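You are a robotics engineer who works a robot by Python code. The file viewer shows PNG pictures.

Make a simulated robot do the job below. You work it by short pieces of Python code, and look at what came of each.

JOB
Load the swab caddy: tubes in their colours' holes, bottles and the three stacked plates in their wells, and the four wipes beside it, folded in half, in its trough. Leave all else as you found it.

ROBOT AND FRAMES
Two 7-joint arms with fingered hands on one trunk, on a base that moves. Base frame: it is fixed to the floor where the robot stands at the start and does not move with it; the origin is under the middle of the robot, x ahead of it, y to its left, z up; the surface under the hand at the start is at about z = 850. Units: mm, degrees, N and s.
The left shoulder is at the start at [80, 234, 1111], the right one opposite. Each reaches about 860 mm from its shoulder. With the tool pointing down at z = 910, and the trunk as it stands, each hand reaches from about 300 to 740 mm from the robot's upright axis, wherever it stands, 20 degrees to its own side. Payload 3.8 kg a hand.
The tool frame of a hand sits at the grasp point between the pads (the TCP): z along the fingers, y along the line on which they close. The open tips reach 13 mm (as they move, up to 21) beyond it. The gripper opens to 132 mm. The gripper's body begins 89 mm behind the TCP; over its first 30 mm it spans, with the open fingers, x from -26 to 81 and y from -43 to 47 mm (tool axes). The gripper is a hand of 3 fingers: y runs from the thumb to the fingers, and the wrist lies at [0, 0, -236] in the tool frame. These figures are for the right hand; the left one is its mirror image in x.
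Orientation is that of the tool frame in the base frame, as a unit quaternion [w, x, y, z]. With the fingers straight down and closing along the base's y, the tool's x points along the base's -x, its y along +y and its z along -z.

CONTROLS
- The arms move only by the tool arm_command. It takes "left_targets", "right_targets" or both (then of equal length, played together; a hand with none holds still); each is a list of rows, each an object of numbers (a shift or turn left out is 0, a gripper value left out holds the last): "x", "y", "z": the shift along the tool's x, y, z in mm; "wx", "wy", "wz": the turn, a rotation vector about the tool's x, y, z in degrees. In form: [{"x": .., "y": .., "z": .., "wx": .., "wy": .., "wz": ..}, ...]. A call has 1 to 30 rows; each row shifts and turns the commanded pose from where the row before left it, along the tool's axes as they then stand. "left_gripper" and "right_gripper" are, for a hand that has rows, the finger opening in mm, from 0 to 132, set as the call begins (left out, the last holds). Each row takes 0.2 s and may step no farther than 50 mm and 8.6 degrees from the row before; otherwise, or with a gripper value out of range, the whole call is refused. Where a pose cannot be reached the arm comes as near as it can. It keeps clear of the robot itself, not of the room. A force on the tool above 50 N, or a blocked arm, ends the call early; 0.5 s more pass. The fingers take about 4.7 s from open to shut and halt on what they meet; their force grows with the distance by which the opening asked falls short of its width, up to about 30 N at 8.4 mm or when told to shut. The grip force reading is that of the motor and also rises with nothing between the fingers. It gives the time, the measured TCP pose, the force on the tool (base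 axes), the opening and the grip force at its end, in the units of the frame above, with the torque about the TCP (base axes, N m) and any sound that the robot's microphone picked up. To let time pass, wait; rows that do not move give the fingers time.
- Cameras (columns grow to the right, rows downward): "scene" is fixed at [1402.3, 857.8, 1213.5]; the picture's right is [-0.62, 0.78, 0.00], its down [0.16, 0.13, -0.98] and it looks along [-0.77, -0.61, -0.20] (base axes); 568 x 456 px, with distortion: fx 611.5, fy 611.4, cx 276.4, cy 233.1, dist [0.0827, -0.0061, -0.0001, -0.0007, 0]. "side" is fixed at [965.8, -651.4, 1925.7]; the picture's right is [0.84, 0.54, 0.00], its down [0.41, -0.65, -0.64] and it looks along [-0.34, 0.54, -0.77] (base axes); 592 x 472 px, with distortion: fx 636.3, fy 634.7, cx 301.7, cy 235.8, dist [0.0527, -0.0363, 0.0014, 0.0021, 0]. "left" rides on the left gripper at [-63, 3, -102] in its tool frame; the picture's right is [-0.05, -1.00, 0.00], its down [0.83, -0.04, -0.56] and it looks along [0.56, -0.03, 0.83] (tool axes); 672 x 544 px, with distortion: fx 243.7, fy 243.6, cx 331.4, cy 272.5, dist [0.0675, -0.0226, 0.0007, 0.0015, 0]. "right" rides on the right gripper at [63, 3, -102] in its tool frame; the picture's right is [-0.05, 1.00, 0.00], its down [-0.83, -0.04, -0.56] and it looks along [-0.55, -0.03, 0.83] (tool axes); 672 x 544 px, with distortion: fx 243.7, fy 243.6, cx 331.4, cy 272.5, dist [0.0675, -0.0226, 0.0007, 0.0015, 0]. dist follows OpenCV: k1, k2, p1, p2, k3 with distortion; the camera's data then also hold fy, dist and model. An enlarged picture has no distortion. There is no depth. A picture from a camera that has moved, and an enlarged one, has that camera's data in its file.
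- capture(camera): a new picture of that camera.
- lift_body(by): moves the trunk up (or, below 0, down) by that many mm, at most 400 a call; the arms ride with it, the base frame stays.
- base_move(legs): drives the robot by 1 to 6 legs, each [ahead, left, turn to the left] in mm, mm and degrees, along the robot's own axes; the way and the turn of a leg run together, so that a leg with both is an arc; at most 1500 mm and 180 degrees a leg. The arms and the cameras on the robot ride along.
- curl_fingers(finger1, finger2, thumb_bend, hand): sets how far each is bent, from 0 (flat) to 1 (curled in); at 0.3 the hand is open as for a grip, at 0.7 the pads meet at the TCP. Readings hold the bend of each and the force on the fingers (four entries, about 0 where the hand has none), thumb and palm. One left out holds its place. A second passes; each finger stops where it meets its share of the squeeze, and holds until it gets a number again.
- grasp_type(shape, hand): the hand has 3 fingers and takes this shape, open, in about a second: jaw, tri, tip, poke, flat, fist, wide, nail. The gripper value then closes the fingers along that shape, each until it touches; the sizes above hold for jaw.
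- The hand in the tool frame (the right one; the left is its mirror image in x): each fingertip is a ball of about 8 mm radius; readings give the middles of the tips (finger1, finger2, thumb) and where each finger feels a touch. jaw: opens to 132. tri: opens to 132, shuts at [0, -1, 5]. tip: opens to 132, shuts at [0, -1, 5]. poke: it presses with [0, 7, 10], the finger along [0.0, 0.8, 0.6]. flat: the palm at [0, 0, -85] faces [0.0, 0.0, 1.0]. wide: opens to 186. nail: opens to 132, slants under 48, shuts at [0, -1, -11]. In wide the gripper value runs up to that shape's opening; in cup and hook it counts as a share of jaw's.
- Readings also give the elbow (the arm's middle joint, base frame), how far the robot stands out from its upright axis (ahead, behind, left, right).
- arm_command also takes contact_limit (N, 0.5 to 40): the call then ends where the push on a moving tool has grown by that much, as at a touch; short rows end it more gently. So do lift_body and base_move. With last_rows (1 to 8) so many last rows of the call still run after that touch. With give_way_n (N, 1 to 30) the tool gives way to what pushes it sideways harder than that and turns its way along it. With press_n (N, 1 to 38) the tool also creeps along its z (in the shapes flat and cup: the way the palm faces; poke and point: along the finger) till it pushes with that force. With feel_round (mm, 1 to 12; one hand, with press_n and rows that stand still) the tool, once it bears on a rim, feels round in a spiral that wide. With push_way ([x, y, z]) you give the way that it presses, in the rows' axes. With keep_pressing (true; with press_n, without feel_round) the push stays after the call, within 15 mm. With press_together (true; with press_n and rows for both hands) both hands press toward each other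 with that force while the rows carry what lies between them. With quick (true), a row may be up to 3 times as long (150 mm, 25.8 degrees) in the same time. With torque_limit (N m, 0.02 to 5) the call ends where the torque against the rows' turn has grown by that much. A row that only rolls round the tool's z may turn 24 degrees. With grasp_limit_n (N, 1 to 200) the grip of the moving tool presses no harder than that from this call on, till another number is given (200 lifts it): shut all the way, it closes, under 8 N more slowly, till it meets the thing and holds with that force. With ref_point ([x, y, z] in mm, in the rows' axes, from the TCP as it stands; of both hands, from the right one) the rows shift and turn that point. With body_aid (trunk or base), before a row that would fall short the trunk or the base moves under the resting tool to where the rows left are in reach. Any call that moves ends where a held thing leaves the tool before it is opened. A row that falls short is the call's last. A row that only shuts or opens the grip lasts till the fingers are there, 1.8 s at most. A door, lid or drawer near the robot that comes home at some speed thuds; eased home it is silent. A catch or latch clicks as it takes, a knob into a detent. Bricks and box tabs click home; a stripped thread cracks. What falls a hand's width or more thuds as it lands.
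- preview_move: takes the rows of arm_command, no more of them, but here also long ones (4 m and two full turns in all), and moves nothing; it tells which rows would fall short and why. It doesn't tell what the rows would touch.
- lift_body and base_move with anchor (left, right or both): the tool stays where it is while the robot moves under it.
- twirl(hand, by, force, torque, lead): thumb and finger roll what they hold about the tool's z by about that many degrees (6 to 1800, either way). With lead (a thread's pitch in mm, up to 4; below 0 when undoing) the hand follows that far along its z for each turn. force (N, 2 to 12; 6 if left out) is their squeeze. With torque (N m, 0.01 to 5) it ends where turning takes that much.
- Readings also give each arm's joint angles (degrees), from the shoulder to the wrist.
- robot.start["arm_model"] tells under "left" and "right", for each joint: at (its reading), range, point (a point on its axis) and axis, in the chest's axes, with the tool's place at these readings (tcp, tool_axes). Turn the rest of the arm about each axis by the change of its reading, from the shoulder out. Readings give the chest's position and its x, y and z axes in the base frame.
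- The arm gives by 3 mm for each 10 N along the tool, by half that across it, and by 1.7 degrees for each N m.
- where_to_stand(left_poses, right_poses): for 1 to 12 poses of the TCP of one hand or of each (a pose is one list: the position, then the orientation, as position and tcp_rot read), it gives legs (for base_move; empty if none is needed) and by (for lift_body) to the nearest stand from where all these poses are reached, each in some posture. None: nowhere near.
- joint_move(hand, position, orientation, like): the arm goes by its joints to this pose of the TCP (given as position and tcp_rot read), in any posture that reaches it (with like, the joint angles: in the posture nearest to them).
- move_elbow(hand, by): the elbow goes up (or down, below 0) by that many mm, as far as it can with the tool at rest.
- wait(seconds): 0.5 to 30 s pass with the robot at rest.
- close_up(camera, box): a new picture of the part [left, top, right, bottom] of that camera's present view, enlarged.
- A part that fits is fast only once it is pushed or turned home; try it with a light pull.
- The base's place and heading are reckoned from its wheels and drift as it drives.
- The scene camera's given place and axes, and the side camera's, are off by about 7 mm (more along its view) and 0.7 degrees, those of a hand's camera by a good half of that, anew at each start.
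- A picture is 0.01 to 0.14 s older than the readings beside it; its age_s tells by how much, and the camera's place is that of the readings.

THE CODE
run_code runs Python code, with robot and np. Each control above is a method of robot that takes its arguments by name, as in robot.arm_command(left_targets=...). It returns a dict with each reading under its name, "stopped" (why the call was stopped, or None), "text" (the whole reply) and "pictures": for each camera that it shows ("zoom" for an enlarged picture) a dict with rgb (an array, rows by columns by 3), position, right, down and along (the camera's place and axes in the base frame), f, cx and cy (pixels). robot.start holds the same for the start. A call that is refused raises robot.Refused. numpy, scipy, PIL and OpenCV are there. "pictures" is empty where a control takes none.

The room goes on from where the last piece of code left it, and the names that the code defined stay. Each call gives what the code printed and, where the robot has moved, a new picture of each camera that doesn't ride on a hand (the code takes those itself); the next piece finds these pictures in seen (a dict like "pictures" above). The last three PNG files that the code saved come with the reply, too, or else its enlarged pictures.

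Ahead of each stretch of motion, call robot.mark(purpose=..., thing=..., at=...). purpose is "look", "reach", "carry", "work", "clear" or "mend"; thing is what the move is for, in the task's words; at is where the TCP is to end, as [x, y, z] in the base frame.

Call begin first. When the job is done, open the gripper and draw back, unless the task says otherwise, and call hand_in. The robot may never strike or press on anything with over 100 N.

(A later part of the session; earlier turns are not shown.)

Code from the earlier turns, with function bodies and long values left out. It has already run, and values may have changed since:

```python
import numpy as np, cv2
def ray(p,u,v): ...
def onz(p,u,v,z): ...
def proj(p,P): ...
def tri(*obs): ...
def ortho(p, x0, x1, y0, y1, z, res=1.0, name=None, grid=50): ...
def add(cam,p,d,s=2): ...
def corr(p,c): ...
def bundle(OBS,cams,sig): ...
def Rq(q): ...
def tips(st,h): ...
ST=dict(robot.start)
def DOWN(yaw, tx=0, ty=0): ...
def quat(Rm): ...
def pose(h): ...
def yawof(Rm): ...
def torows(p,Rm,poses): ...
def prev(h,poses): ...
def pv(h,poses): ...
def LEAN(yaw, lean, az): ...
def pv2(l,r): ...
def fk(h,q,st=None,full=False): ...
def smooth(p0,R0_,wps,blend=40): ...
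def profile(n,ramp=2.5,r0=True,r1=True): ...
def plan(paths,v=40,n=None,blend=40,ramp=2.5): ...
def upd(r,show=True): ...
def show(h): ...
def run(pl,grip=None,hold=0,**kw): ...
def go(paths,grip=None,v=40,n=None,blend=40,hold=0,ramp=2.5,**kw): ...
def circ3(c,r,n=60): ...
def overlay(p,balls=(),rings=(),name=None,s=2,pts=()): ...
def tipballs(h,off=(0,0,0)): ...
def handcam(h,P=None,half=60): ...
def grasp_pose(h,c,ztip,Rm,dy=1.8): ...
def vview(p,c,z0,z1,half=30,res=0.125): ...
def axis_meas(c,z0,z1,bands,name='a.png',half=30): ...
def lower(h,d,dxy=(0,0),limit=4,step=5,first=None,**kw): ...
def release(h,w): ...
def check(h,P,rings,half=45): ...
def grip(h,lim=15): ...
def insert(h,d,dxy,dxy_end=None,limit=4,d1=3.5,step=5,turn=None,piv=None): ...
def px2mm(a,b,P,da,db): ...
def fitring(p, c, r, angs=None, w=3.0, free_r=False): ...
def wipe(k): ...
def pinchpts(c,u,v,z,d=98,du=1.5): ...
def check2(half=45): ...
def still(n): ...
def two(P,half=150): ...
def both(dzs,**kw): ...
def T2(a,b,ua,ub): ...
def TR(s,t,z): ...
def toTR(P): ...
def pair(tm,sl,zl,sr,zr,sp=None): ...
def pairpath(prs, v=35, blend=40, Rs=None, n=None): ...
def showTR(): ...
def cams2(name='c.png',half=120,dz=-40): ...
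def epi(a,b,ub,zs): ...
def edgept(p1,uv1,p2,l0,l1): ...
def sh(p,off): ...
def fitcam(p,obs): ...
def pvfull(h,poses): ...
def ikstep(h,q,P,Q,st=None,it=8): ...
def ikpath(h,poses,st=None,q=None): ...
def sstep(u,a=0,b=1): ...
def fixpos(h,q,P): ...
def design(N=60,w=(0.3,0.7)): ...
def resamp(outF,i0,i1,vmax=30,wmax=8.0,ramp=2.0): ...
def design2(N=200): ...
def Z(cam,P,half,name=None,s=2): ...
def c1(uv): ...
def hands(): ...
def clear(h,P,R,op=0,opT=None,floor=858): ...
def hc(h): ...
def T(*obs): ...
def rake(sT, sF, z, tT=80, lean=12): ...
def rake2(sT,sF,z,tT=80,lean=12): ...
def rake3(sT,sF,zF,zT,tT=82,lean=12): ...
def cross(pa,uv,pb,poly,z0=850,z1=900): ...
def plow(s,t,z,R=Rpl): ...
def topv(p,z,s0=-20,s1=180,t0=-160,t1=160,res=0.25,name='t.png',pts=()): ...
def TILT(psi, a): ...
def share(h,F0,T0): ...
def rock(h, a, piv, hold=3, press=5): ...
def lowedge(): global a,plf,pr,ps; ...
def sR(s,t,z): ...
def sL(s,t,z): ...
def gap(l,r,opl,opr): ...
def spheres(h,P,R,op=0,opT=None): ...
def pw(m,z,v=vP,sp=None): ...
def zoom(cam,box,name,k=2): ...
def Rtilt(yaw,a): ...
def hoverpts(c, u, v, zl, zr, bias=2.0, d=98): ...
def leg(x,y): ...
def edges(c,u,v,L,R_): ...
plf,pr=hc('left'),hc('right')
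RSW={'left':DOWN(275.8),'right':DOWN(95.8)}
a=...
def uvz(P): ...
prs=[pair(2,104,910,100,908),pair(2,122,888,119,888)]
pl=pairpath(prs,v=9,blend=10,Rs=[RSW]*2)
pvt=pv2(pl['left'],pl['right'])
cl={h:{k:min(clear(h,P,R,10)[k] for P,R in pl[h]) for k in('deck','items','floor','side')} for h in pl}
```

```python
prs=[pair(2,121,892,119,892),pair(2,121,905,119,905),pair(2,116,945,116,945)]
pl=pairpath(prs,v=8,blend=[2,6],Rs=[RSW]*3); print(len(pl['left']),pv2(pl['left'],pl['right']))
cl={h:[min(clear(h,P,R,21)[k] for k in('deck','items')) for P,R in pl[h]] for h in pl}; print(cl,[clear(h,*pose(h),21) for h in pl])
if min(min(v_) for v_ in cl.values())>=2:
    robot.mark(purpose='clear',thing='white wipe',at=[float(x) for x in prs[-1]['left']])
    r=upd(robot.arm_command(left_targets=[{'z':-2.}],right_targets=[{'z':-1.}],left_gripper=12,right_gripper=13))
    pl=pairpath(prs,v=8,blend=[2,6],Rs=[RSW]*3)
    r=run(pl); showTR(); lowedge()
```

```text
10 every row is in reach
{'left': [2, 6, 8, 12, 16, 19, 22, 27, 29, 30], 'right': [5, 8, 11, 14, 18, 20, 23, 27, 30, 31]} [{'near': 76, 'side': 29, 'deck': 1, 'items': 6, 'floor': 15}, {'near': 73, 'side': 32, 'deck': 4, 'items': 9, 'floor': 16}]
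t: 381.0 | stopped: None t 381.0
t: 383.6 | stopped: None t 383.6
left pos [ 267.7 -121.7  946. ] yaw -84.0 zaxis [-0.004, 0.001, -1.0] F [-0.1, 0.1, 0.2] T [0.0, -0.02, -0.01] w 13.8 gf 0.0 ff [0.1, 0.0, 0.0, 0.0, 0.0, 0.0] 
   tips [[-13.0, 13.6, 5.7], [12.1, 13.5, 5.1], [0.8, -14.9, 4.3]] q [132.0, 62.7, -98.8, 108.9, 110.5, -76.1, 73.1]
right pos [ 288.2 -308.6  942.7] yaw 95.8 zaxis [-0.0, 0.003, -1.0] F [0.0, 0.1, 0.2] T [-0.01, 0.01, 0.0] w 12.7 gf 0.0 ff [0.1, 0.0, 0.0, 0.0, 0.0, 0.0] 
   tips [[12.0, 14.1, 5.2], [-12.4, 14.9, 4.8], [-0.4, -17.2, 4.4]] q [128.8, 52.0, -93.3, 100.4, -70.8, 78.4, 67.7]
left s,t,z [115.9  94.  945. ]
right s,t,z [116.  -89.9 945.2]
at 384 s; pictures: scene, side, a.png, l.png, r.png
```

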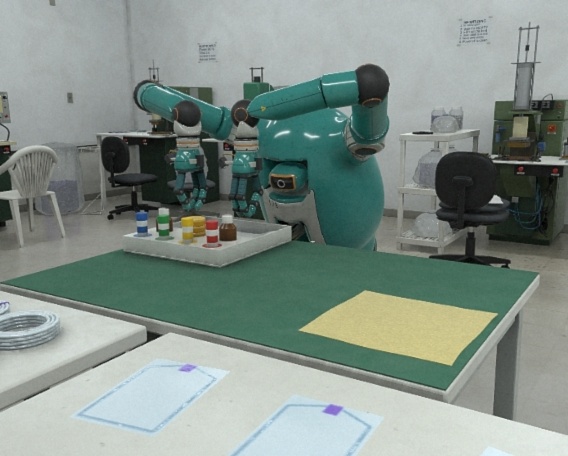

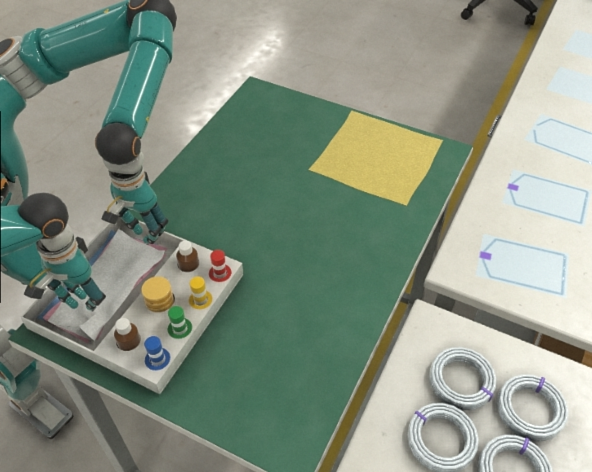

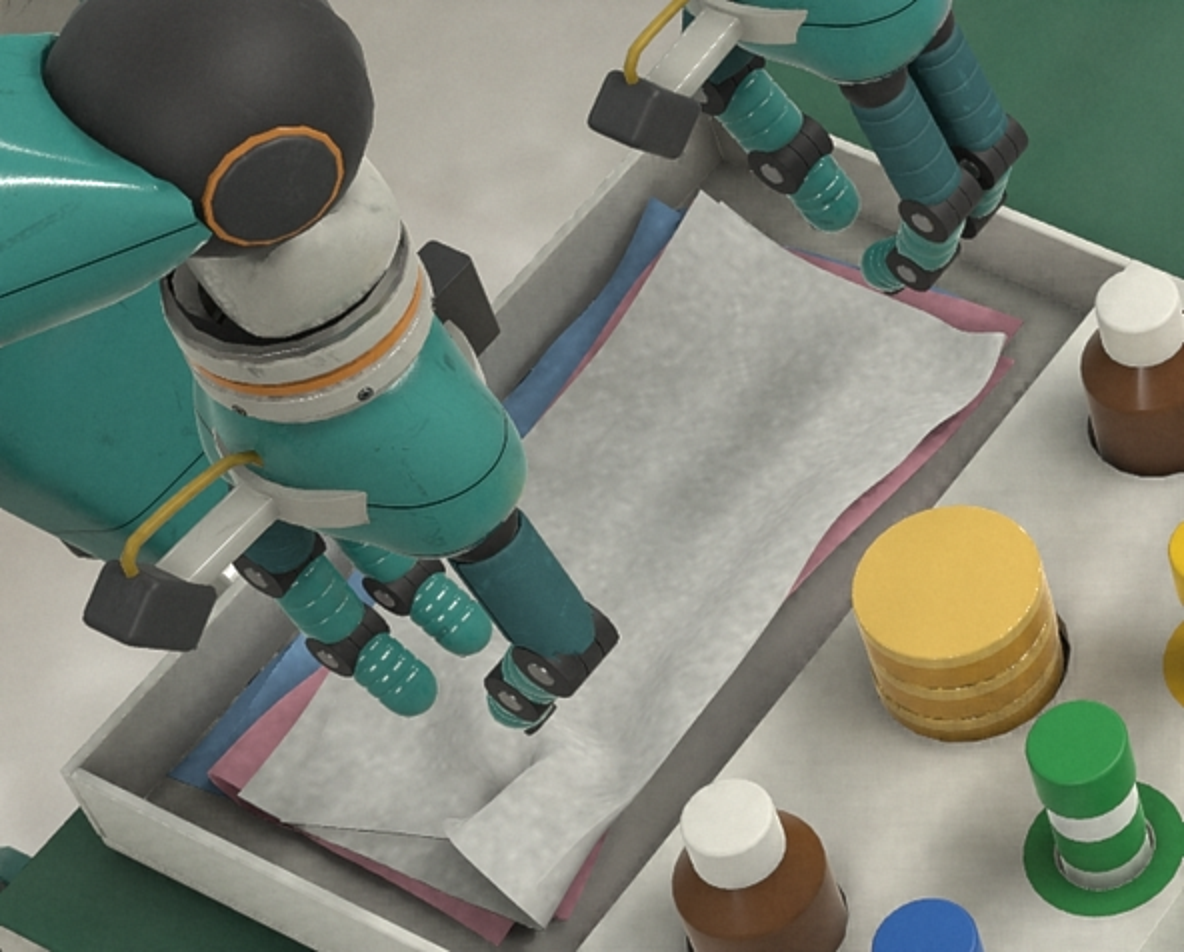

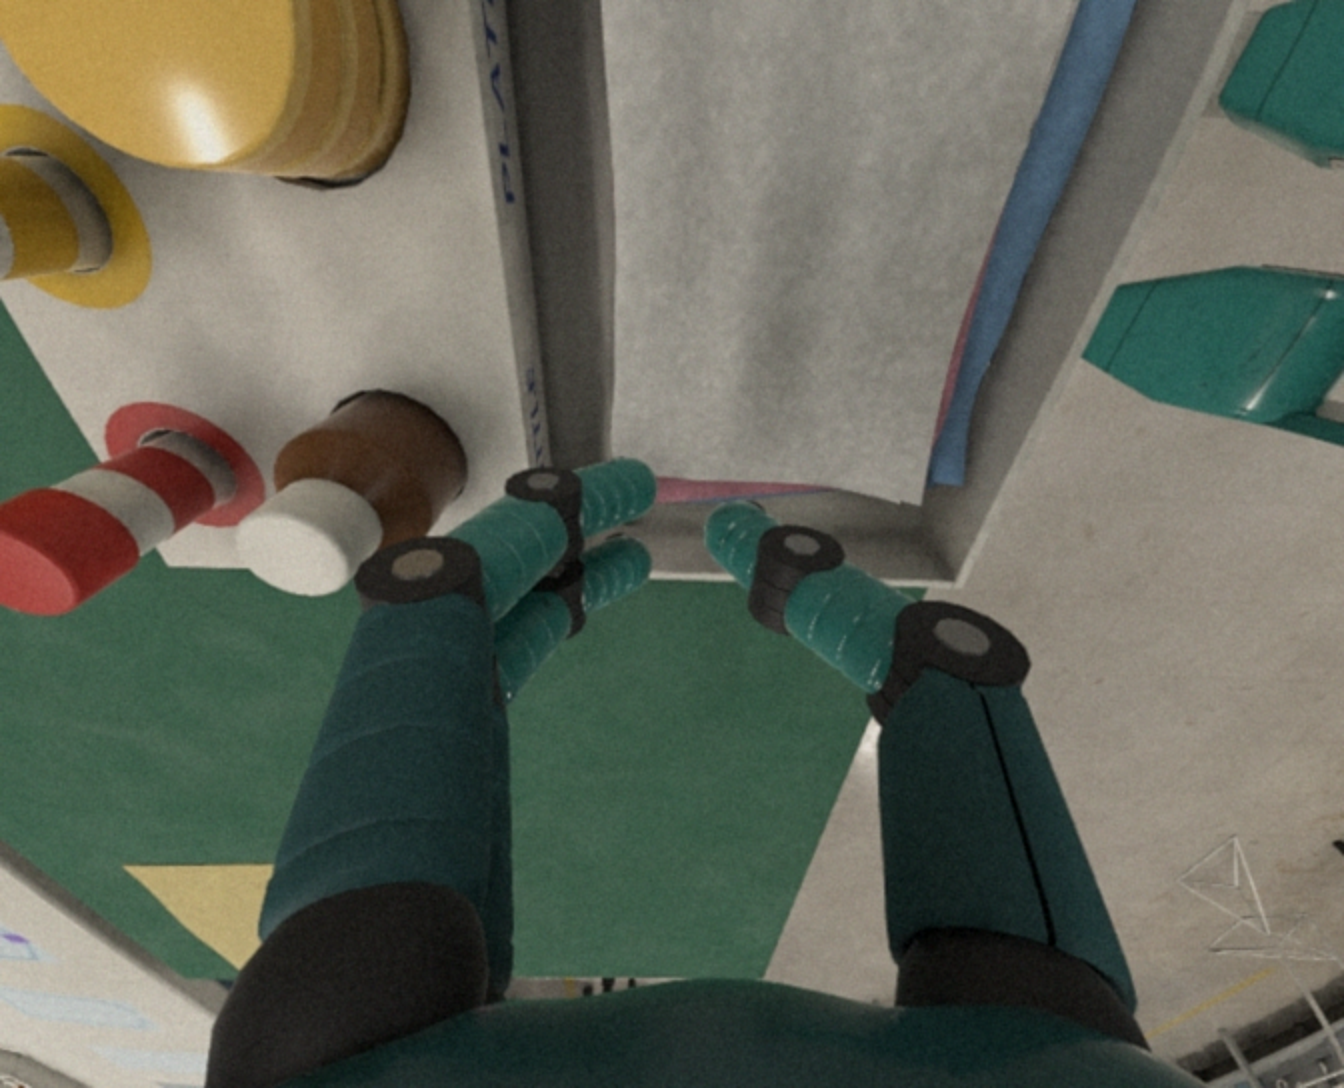

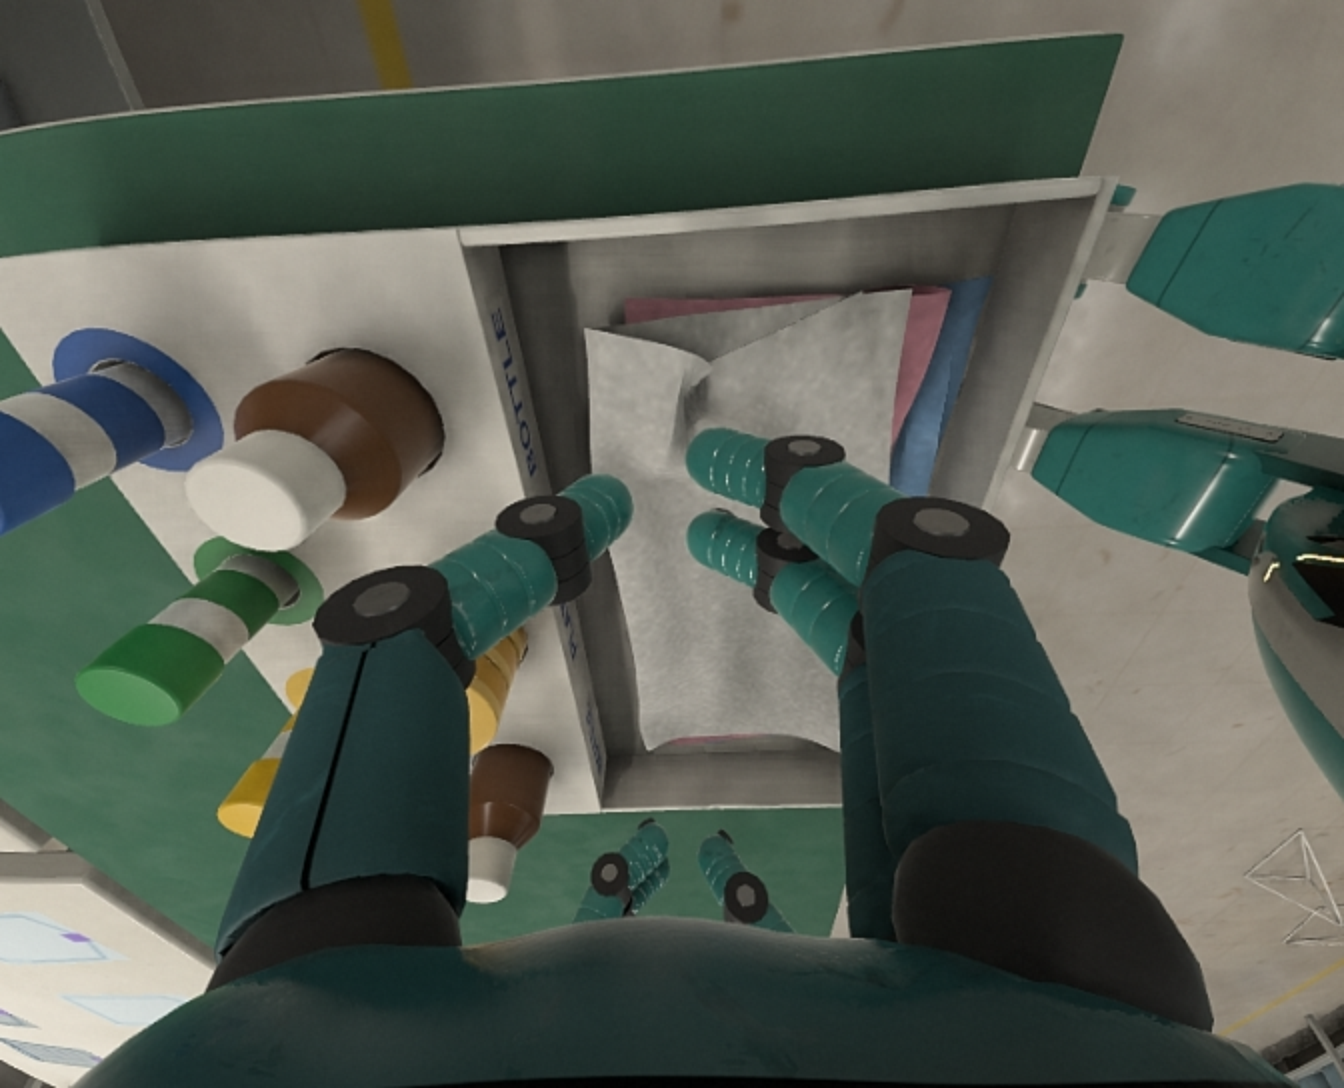

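```python
for nm,ua,p,ub in (('crease',(447,820),pr,(711,362)),('foldR',(543,927),pr,(585,328)),('cornerR',(239,794),pr,(912,289)),('cornerL',(702,191),plf,(921,504)),('foldL',(1005,334),pr,(648,750))):
    print(nm,T((a,ua),(p,ub)))
b=Z('side',TR(80,-100,870),60,'b.png'); z1=zoom('right',[280,125,480,285],'r.png'); c=Z('scene',TR(80,0,880),130,'c.png')
```

```text
crease (array([  99.7, -111.9,  886.9]), [1.3, 1.3])
foldR (array([ 139.5, -122.6,  875.2]), [0.4, 0.4])
cornerR (array([  42.3, -130.2,  888.2]), [0.8, 0.8])
cornerL (array([ 17.5, 117.6, 882. ]), [0.3, 0.3])
foldL (array([134.7, 115.8, 871.3]), [2.5, 2.5])
at 384 s; pictures: b.png, r.png, c.png
```

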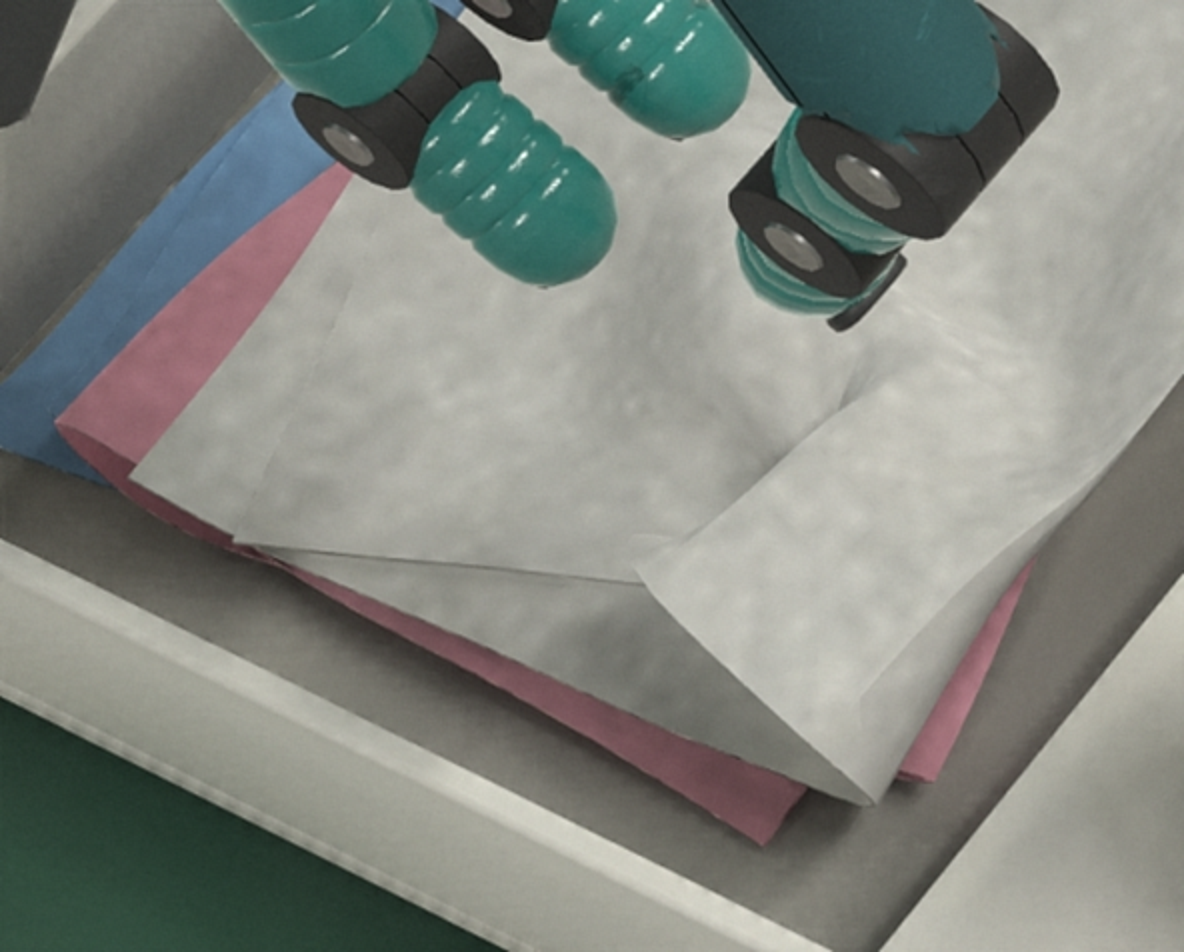

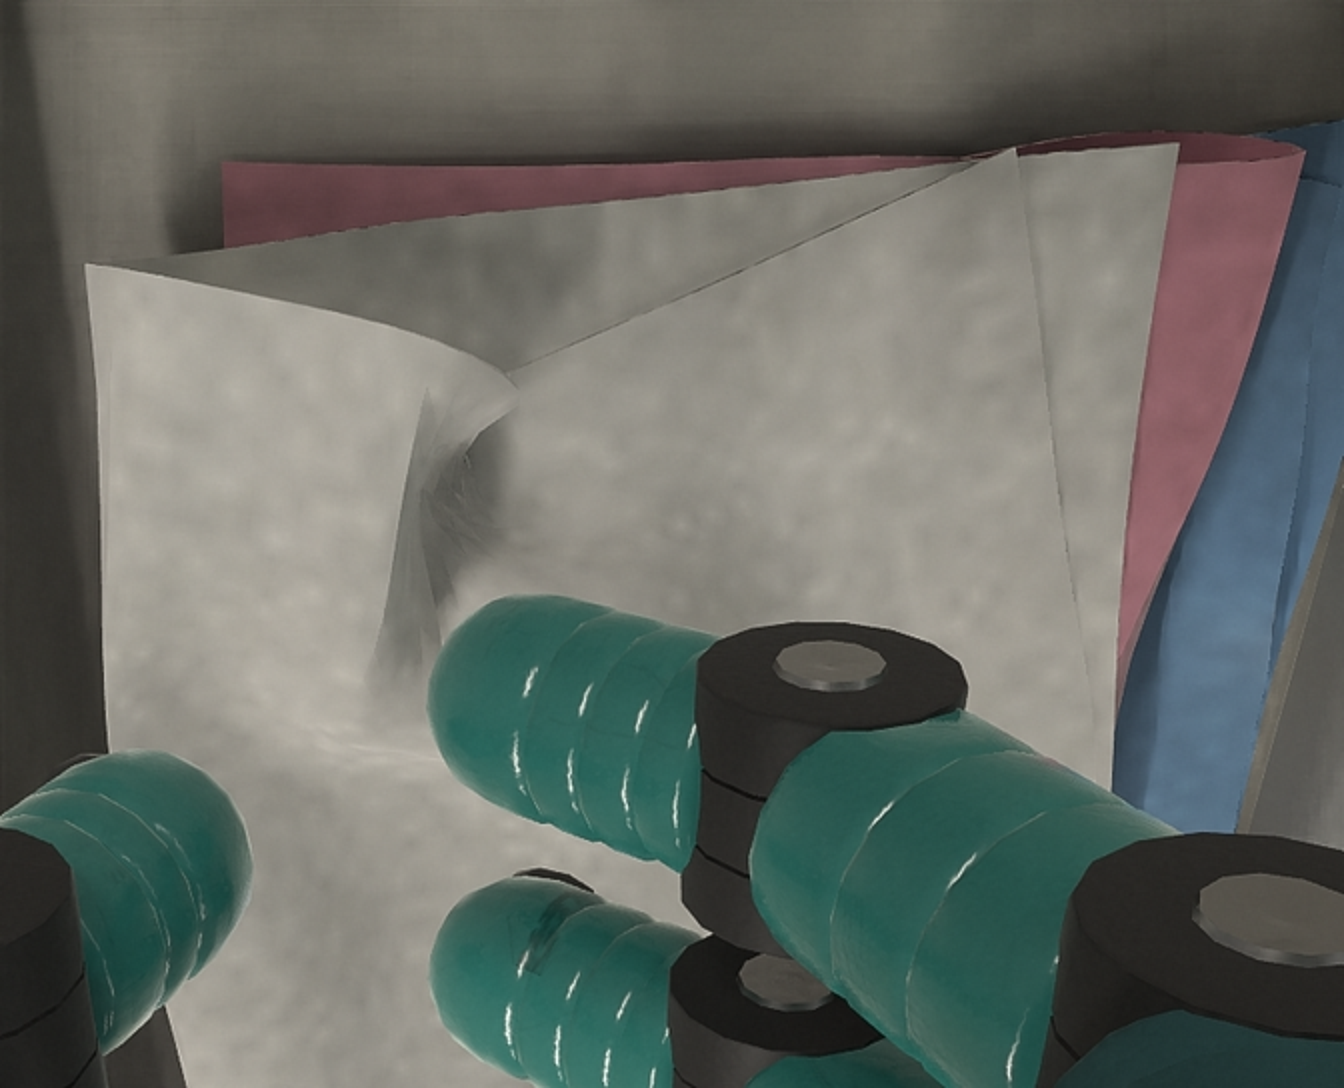

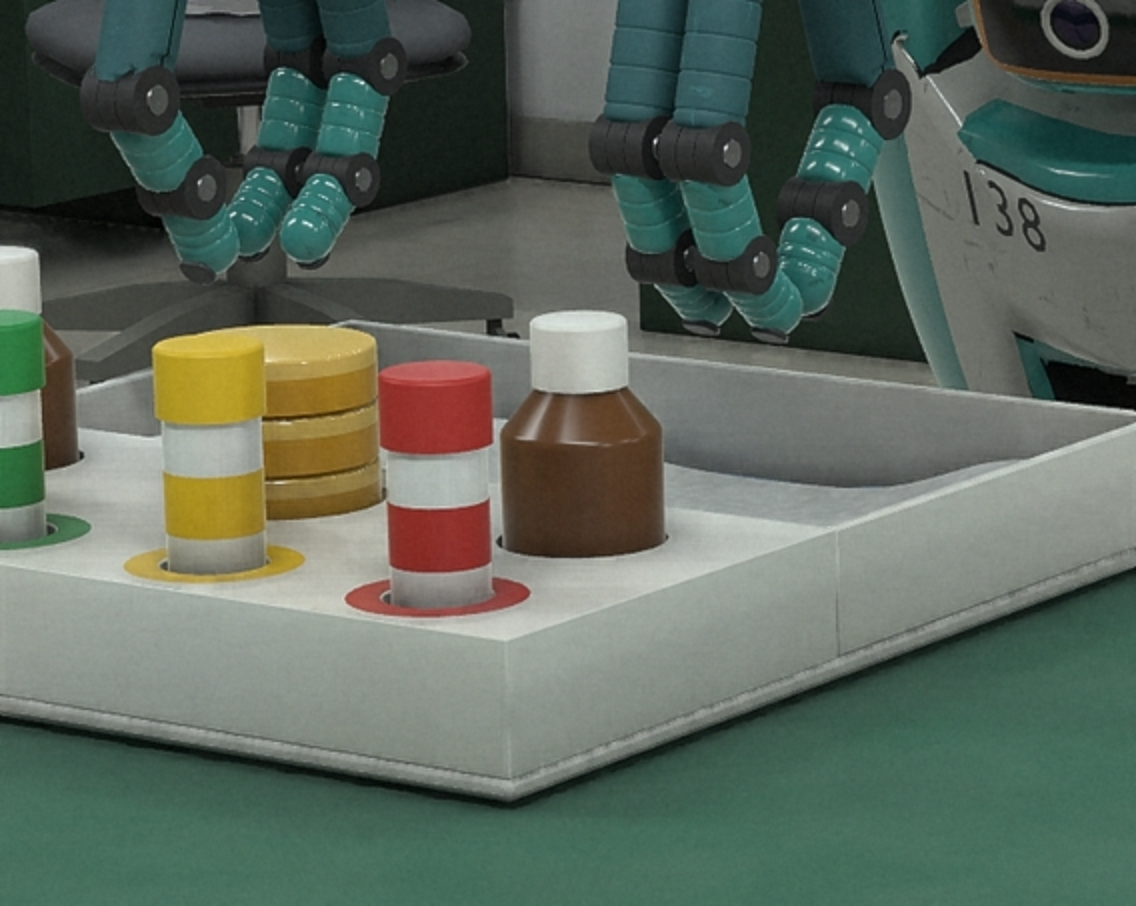

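```python
cY,uY,vY=wipe('Y'); yawY=np.degrees(np.arctan2(uY[1],uY[0])); print(cY,yawY)
ppY=hoverpts(cY-2.5*uY+2.5*vY,uY,vY,880,877,bias=1.)
RYp={'left':Rtilt(270+yawY,-0.3),'right':Rtilt(90+yawY,-0.6)}
l1=leg(-199,25); l2=list(np.array(leg(-125,405))-l1); l2=[float(x) for x in l2]; print(l1,l2)
robot.mark(purpose='reach',thing='yellow wipe',at=[float(x) for x in ppY['left']])
r=upd(robot.base_move(legs=[l1,l2])); print(ST['robot x, y, heading'])
paths={h:[(ppY[h]+np.array([-20,0,35]),RYp[h]),(ppY[h],RYp[h])] for h in ppY}
pl=plan(paths,v=32,blend=40); pvt=pv2(pl['left'],pl['right']); print(len(pl['left']),pvt,min(gap(l_,r_,45,45) for l_,r_ in zip(pl['left'],pl['right'])))
if pvt.startswith('every') and not r['stopped']:
    r=run(pl,grip={'left':34,'right':34}); ps=hands(); plf,pr=hc('left'),hc('right')
```

```text
[508.4 420.6 849.7] 5.220041363225523
[2.753328017557011, 283.79517117954583, 0.0] [80.62064388774068, 378.65064608306966, 0.0]
t: 394.0 | stopped: stopped in leg 2: the robot was blocked (the scanner: something stands in the base's way); the commanded pose is now the measured one t 394.0
[-134.9, 365.3, 1.4]
8 every row is in reach 31
at 394 s; pictures: scene, side
```

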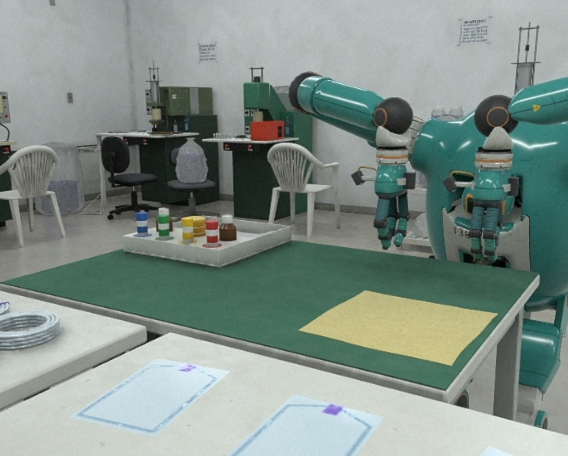

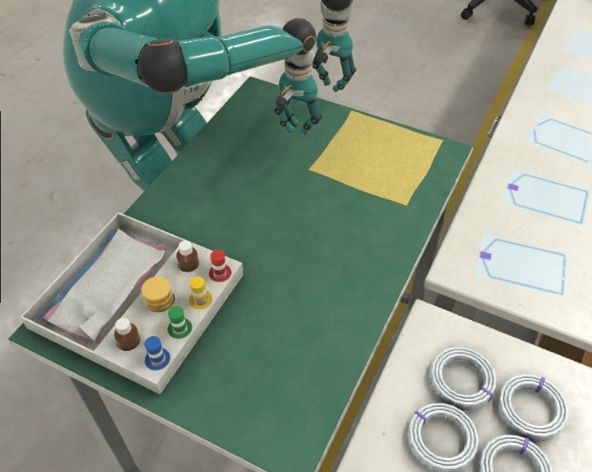

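```python
print([l for l in r['text'].split('\n') if any(k in l for k in('stop','sound','heard','bump','force:','stands'))])
r=run(pl,grip={'left':34,'right':34}); ps=hands(); plf,pr=hc('left'),hc('right')
```

```text
['left_force: [0.0, 0.0, -0.3]', 'left_grasp_force: 0.1', 'right_force: [-0.3, -0.1, 0.4]', 'right_grasp_force: 0.0', 'stands out: [540.0, 280.0, 450.0, 400.0]', 'stops so far: 1', "stopped in leg 2: the robot was blocked (the scanner: something stands in the base's way); the commanded pose is now the measured one"]
t: 396.0 | stopped: None t 396.0
left pos [499.3 525.4 880.1] yaw -84.8 zaxis [0.004, -0.001, -1.0] F [-0.3, 0.6, -0.3] T [-0.1, -0.05, 0.0] w 35.2 gf 0.1 ff [0.0, 0.0, 0.0, 0.1, 0.0, 0.1] 
   tips [[-12.1, 24.5, 4.8], [11.7, 24.9, 5.7], [0.1, -25.9, 4.3]] q [119.1, 43.4, -98.1, 60.2, 109.9, -78.1, 42.4]
right pos [516.1 326.2 876.2] yaw 95.5 zaxis [-0.015, -0.005, -1.0] F [-0.2, -0.1, 0.1] T [0.03, -0.02, 0.01] w 33.1 gf 0.2 ff [0.0, 0.0, 0.0, 0.0, 0.0, 0.1] 
   tips [[12.2, 25.7, 5.4], [-11.8, 25.2, 5.0], [0.1, -26.2, 3.4]] q [118.1, 27.3, -93.3, 41.2, -71.8, 83.7, 33.3]
at 396 s; pictures: scene, side, l.png, r.png
```

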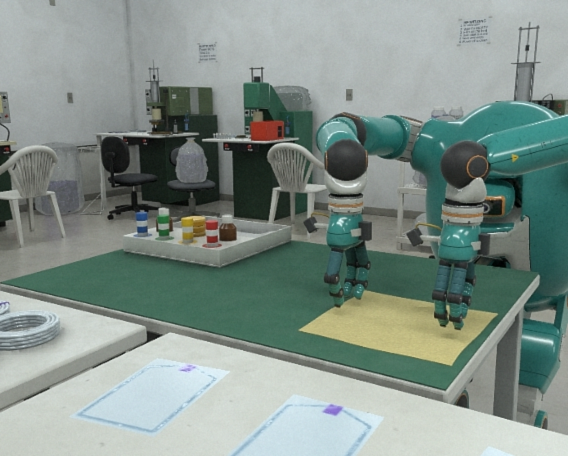

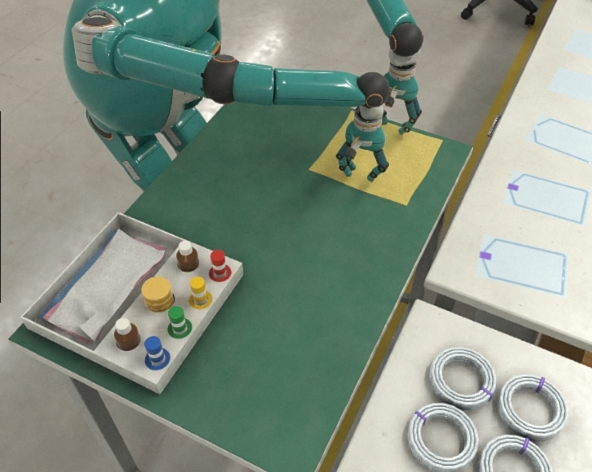

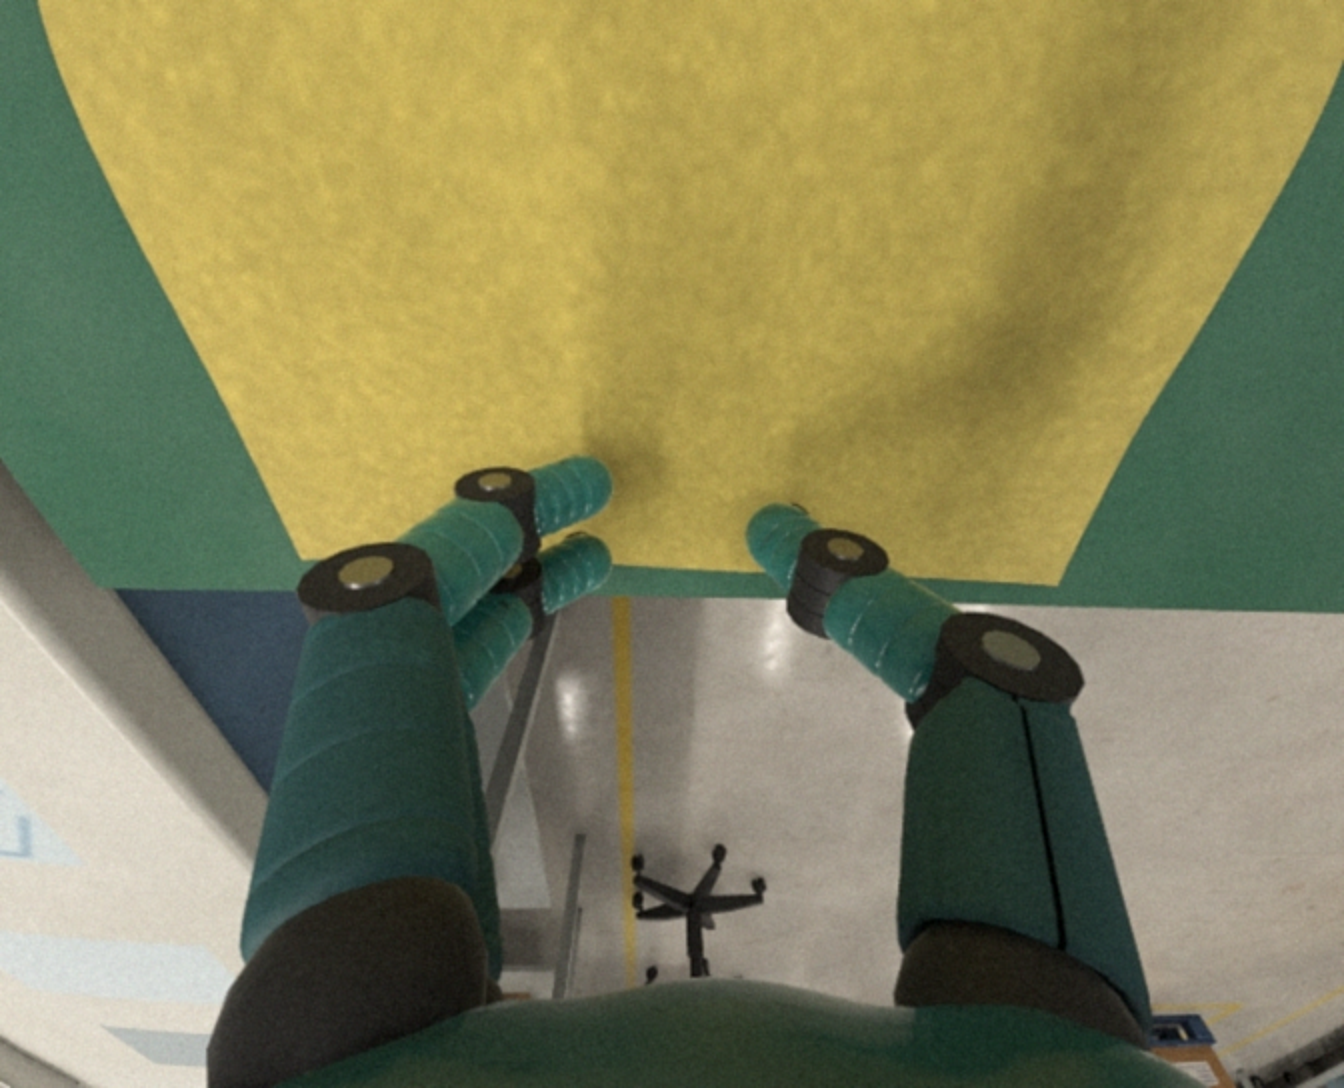

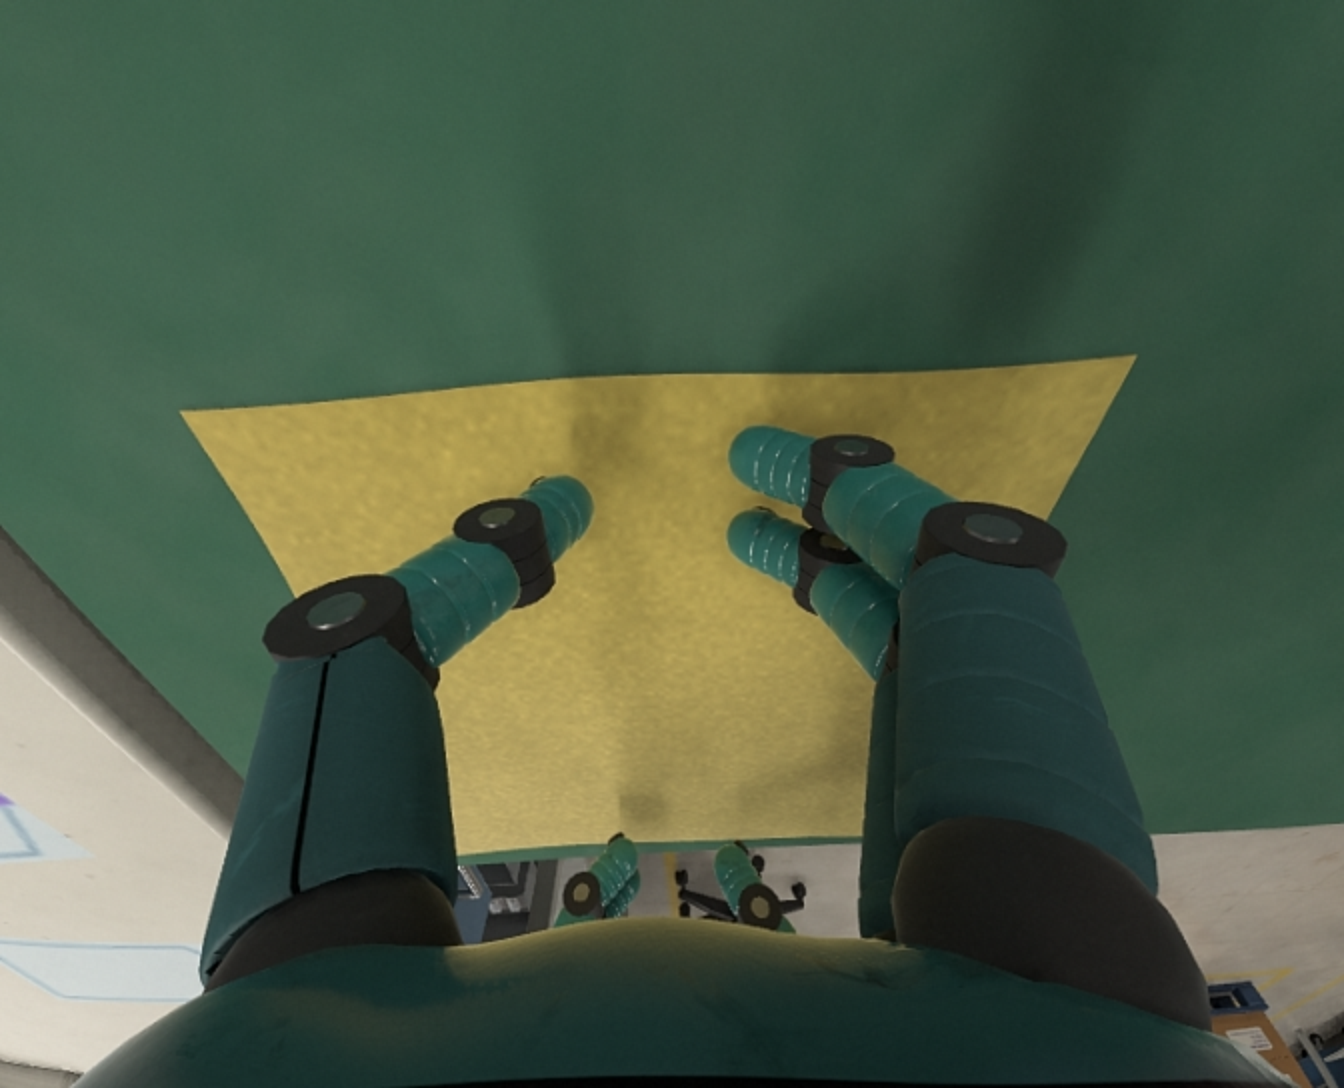

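```python
e0=edges(cY,uY,vY,[(301,561),(1059,585)],[(180,411),(1137,355)])
vc=(e0['left'][0][:,1].mean()+e0['right'][0][:,1].mean())/2
tg={}
for h,bias,sg,z_ in(('left',1.,1,868.5),('right',0.,-1,865.5)):
    E,Tp,tm=e0[h]; du=E[:,0].mean()+bias-tm; dv=vc+sg*98-Tp[:,1].mean(); print(h,du,dv)
    tg[h]=pose(h)[0]+du*uY+dv*vY; tg[h][2]=z_
robot.mark(purpose='reach',thing='yellow wipe',at=[float(x) for x in tg['left']])
r=run(plan({h:[(tg[h],RYp[h])] for h in tg},v=7))
F0={h:np.array(ST[h+'_force'],float) for h in tg}; T0={h:np.array(ST[h+'_wrist_torque'],float) for h in tg}
r=upd(robot.arm_command(left_targets=still(7),right_targets=still(7),press_n=8))
for h in tg: show(h); share(h,F0[h],T0[h])
```

```text
left edge [[117.2, 137.3], [-128.5, 133.3]] len 245.7 mid -5.6 tips [[23.5, 88.7, 874.4], [24.0, 112.5, 873.5], [-26.8, 100.9, 874.7]] mid -1.5
right edge [[120.5, -119.2], [-123.4, -120.7]] len 243.9 mid -1.5 tips [[-29.2, -107.3, 873.7], [-28.8, -83.3, 874.1], [22.7, -94.9, 874.9]] mid -3.2
left -3.062456891660224 5.005604273714212
right 1.7103015181431012 4.901235355731245
t: 396.8 | stopped: None t 396.8
left pos [494.8 529.7 867.8] yaw -84.8 zaxis [0.004, -0.001, -1.0] F [-0.1, 0.2, 0.1] T [-0.03, -0.03, -0.01] w 35.2 gf 0.0 ff [0.1, 0.0, 0.1, 0.0, 0.0, 0.0] 
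   tips [[-12.1, 24.5, 4.8], [11.7, 24.9, 5.7], [0.1, -25.9, 4.3]] q [118.1, 44.5, -98.3, 62.3, 109.1, -76.6, 43.3]
right pos [518.1 330.3 866.2] yaw 94.9 zaxis [-0.006, -0.0, -1.0] F [-0.1, -0.1, 0.2] T [0.01, -0.03, 0.01] w 33.1 gf 0.0 ff [0.0, 0.0, 0.0, 0.0, 0.0, 0.1] 
   tips [[12.2, 25.7, 5.4], [-11.8, 25.2, 5.0], [0.1, -26.2, 3.4]] q [117.2, 26.3, -93.4, 40.2, -72.1, 82.5, 33.6]
t: 398.7 | stopped: None t 398.7
left pos [495.8 529.6 862.9] yaw -84.8 zaxis [0.013, -0.001, -1.0] F [0.1, 0.4, 6.4] T [0.07, -0.08, -0.01] w 32.7 gf 0.1 ff [0.0, 0.1, 0.1, 0.0, 1.7, 0.1] 
   tips [[-12.1, 22.8, 5.3], [11.7, 24.9, 5.7], [-0.3, -23.5, 2.3]] q [117.4, 44.2, -98.2, 62.2, 108.4, -75.9, 43.5]
left F tool [ 0.2  0.3 -6.3] acts at x,y 14.7 8.7 tips y [22.8, 24.9, -23.5]
right pos [518.1 330.8 861.3] yaw 94.9 zaxis [-0.001, 0.001, -1.0] F [0.1, -0.1, 7.3] T [-0.06, -0.1, 0.0] w 34.5 gf 0.1 ff [0.1, 0.1, 0.0, 0.0, 0.1, 0.0] 
   tips [[12.2, 25.7, 5.4], [-11.8, 25.2, 5.0], [0.1, -26.2, 3.4]] q [116.8, 26.1, -93.5, 40.3, -72.4, 81.7, 33.7]
right F tool [ 0.  -0.2 -7.1] acts at x,y 10.7 -8.6 tips y [25.7, 25.2, -26.2]
at 399 s; pictures: scene, side
```

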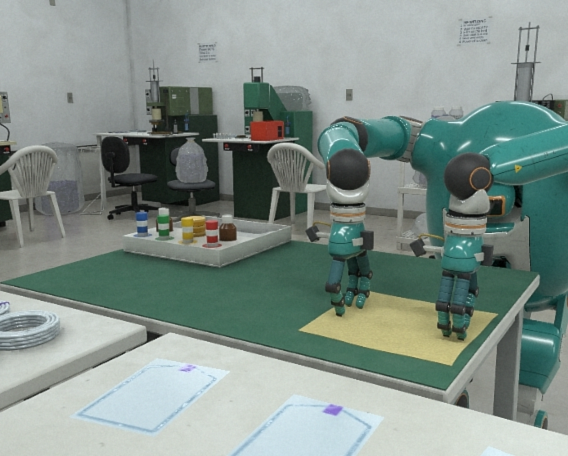

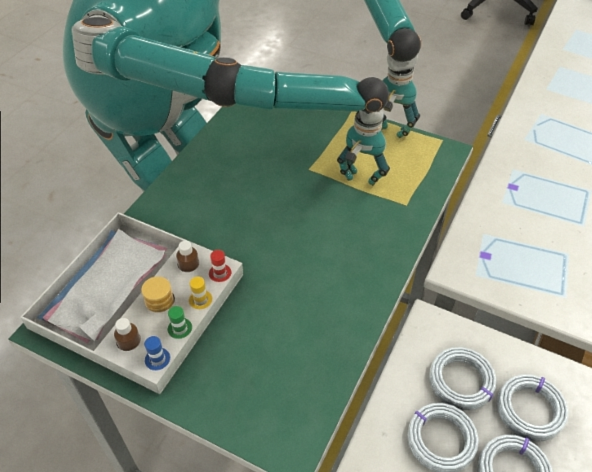

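```python
robot.mark(purpose='work',thing='yellow wipe',at=[float(x) for x in pose('left')[0]+8*uY])
rowsL=[{'y':1.6}]*5+still(4); rowsR=[{'y':1.6,'wx':0.25}]+[{'y':1.6}]*4+still(4)
r=upd(robot.arm_command(left_targets=rowsL,right_targets=rowsR,left_gripper=0,right_gripper=0,press_n=7,grasp_limit_n=20))
for h in('left','right'): show(h); share(h,F0[h],T0[h])
ps=hands(); plf,pr=hc('left'),hc('right'); a=Z('scene',cY,170,'a.png')
```

```text
t: 401.0 | stopped: None t 401.0
left pos [503.6 528.4 863.2] yaw -84.9 zaxis [0.009, -0.005, -1.0] F [1.9, -1.8, 3.9] T [-0.06, -0.11, 0.03] w 0.0 gf 20.0 ff [0.0, 0.0, 0.0, 0.0, 0.0, 0.0] 
   tips [[-11.2, 2.6, 4.9], [12.5, 10.2, 4.1], [-0.1, -3.4, 3.0]] q [117.0, 42.6, -97.6, 58.4, 108.9, -76.8, 41.3]
left F tool [-2.2  1.8 -3.8] acts at x,y -2.2 14.1 tips y [2.6, 10.2, -3.4]
right pos [508.6 330.  861.3] yaw 94.9 zaxis [-0.002, 0.004, -1.0] F [-3.4, 0.1, 9.2] T [0.07, 0.09, 0.05] w 8.3 gf 0.1 ff [0.0, 0.1, 0.1, 0.1, 0.0, 0.0] 
   tips [[11.9, 12.2, 5.3], [-11.9, 4.6, 5.7], [-0.2, -17.0, 4.3]] q [117.0, 28.8, -93.6, 46.3, -72.7, 80.7, 36.9]
right F tool [-0.5  3.3 -9. ] acts at x,y -7.0 8.0 tips y [12.2, 4.6, -17.0]
at 401 s; pictures: scene, side, l.png, r.png, a.png
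```

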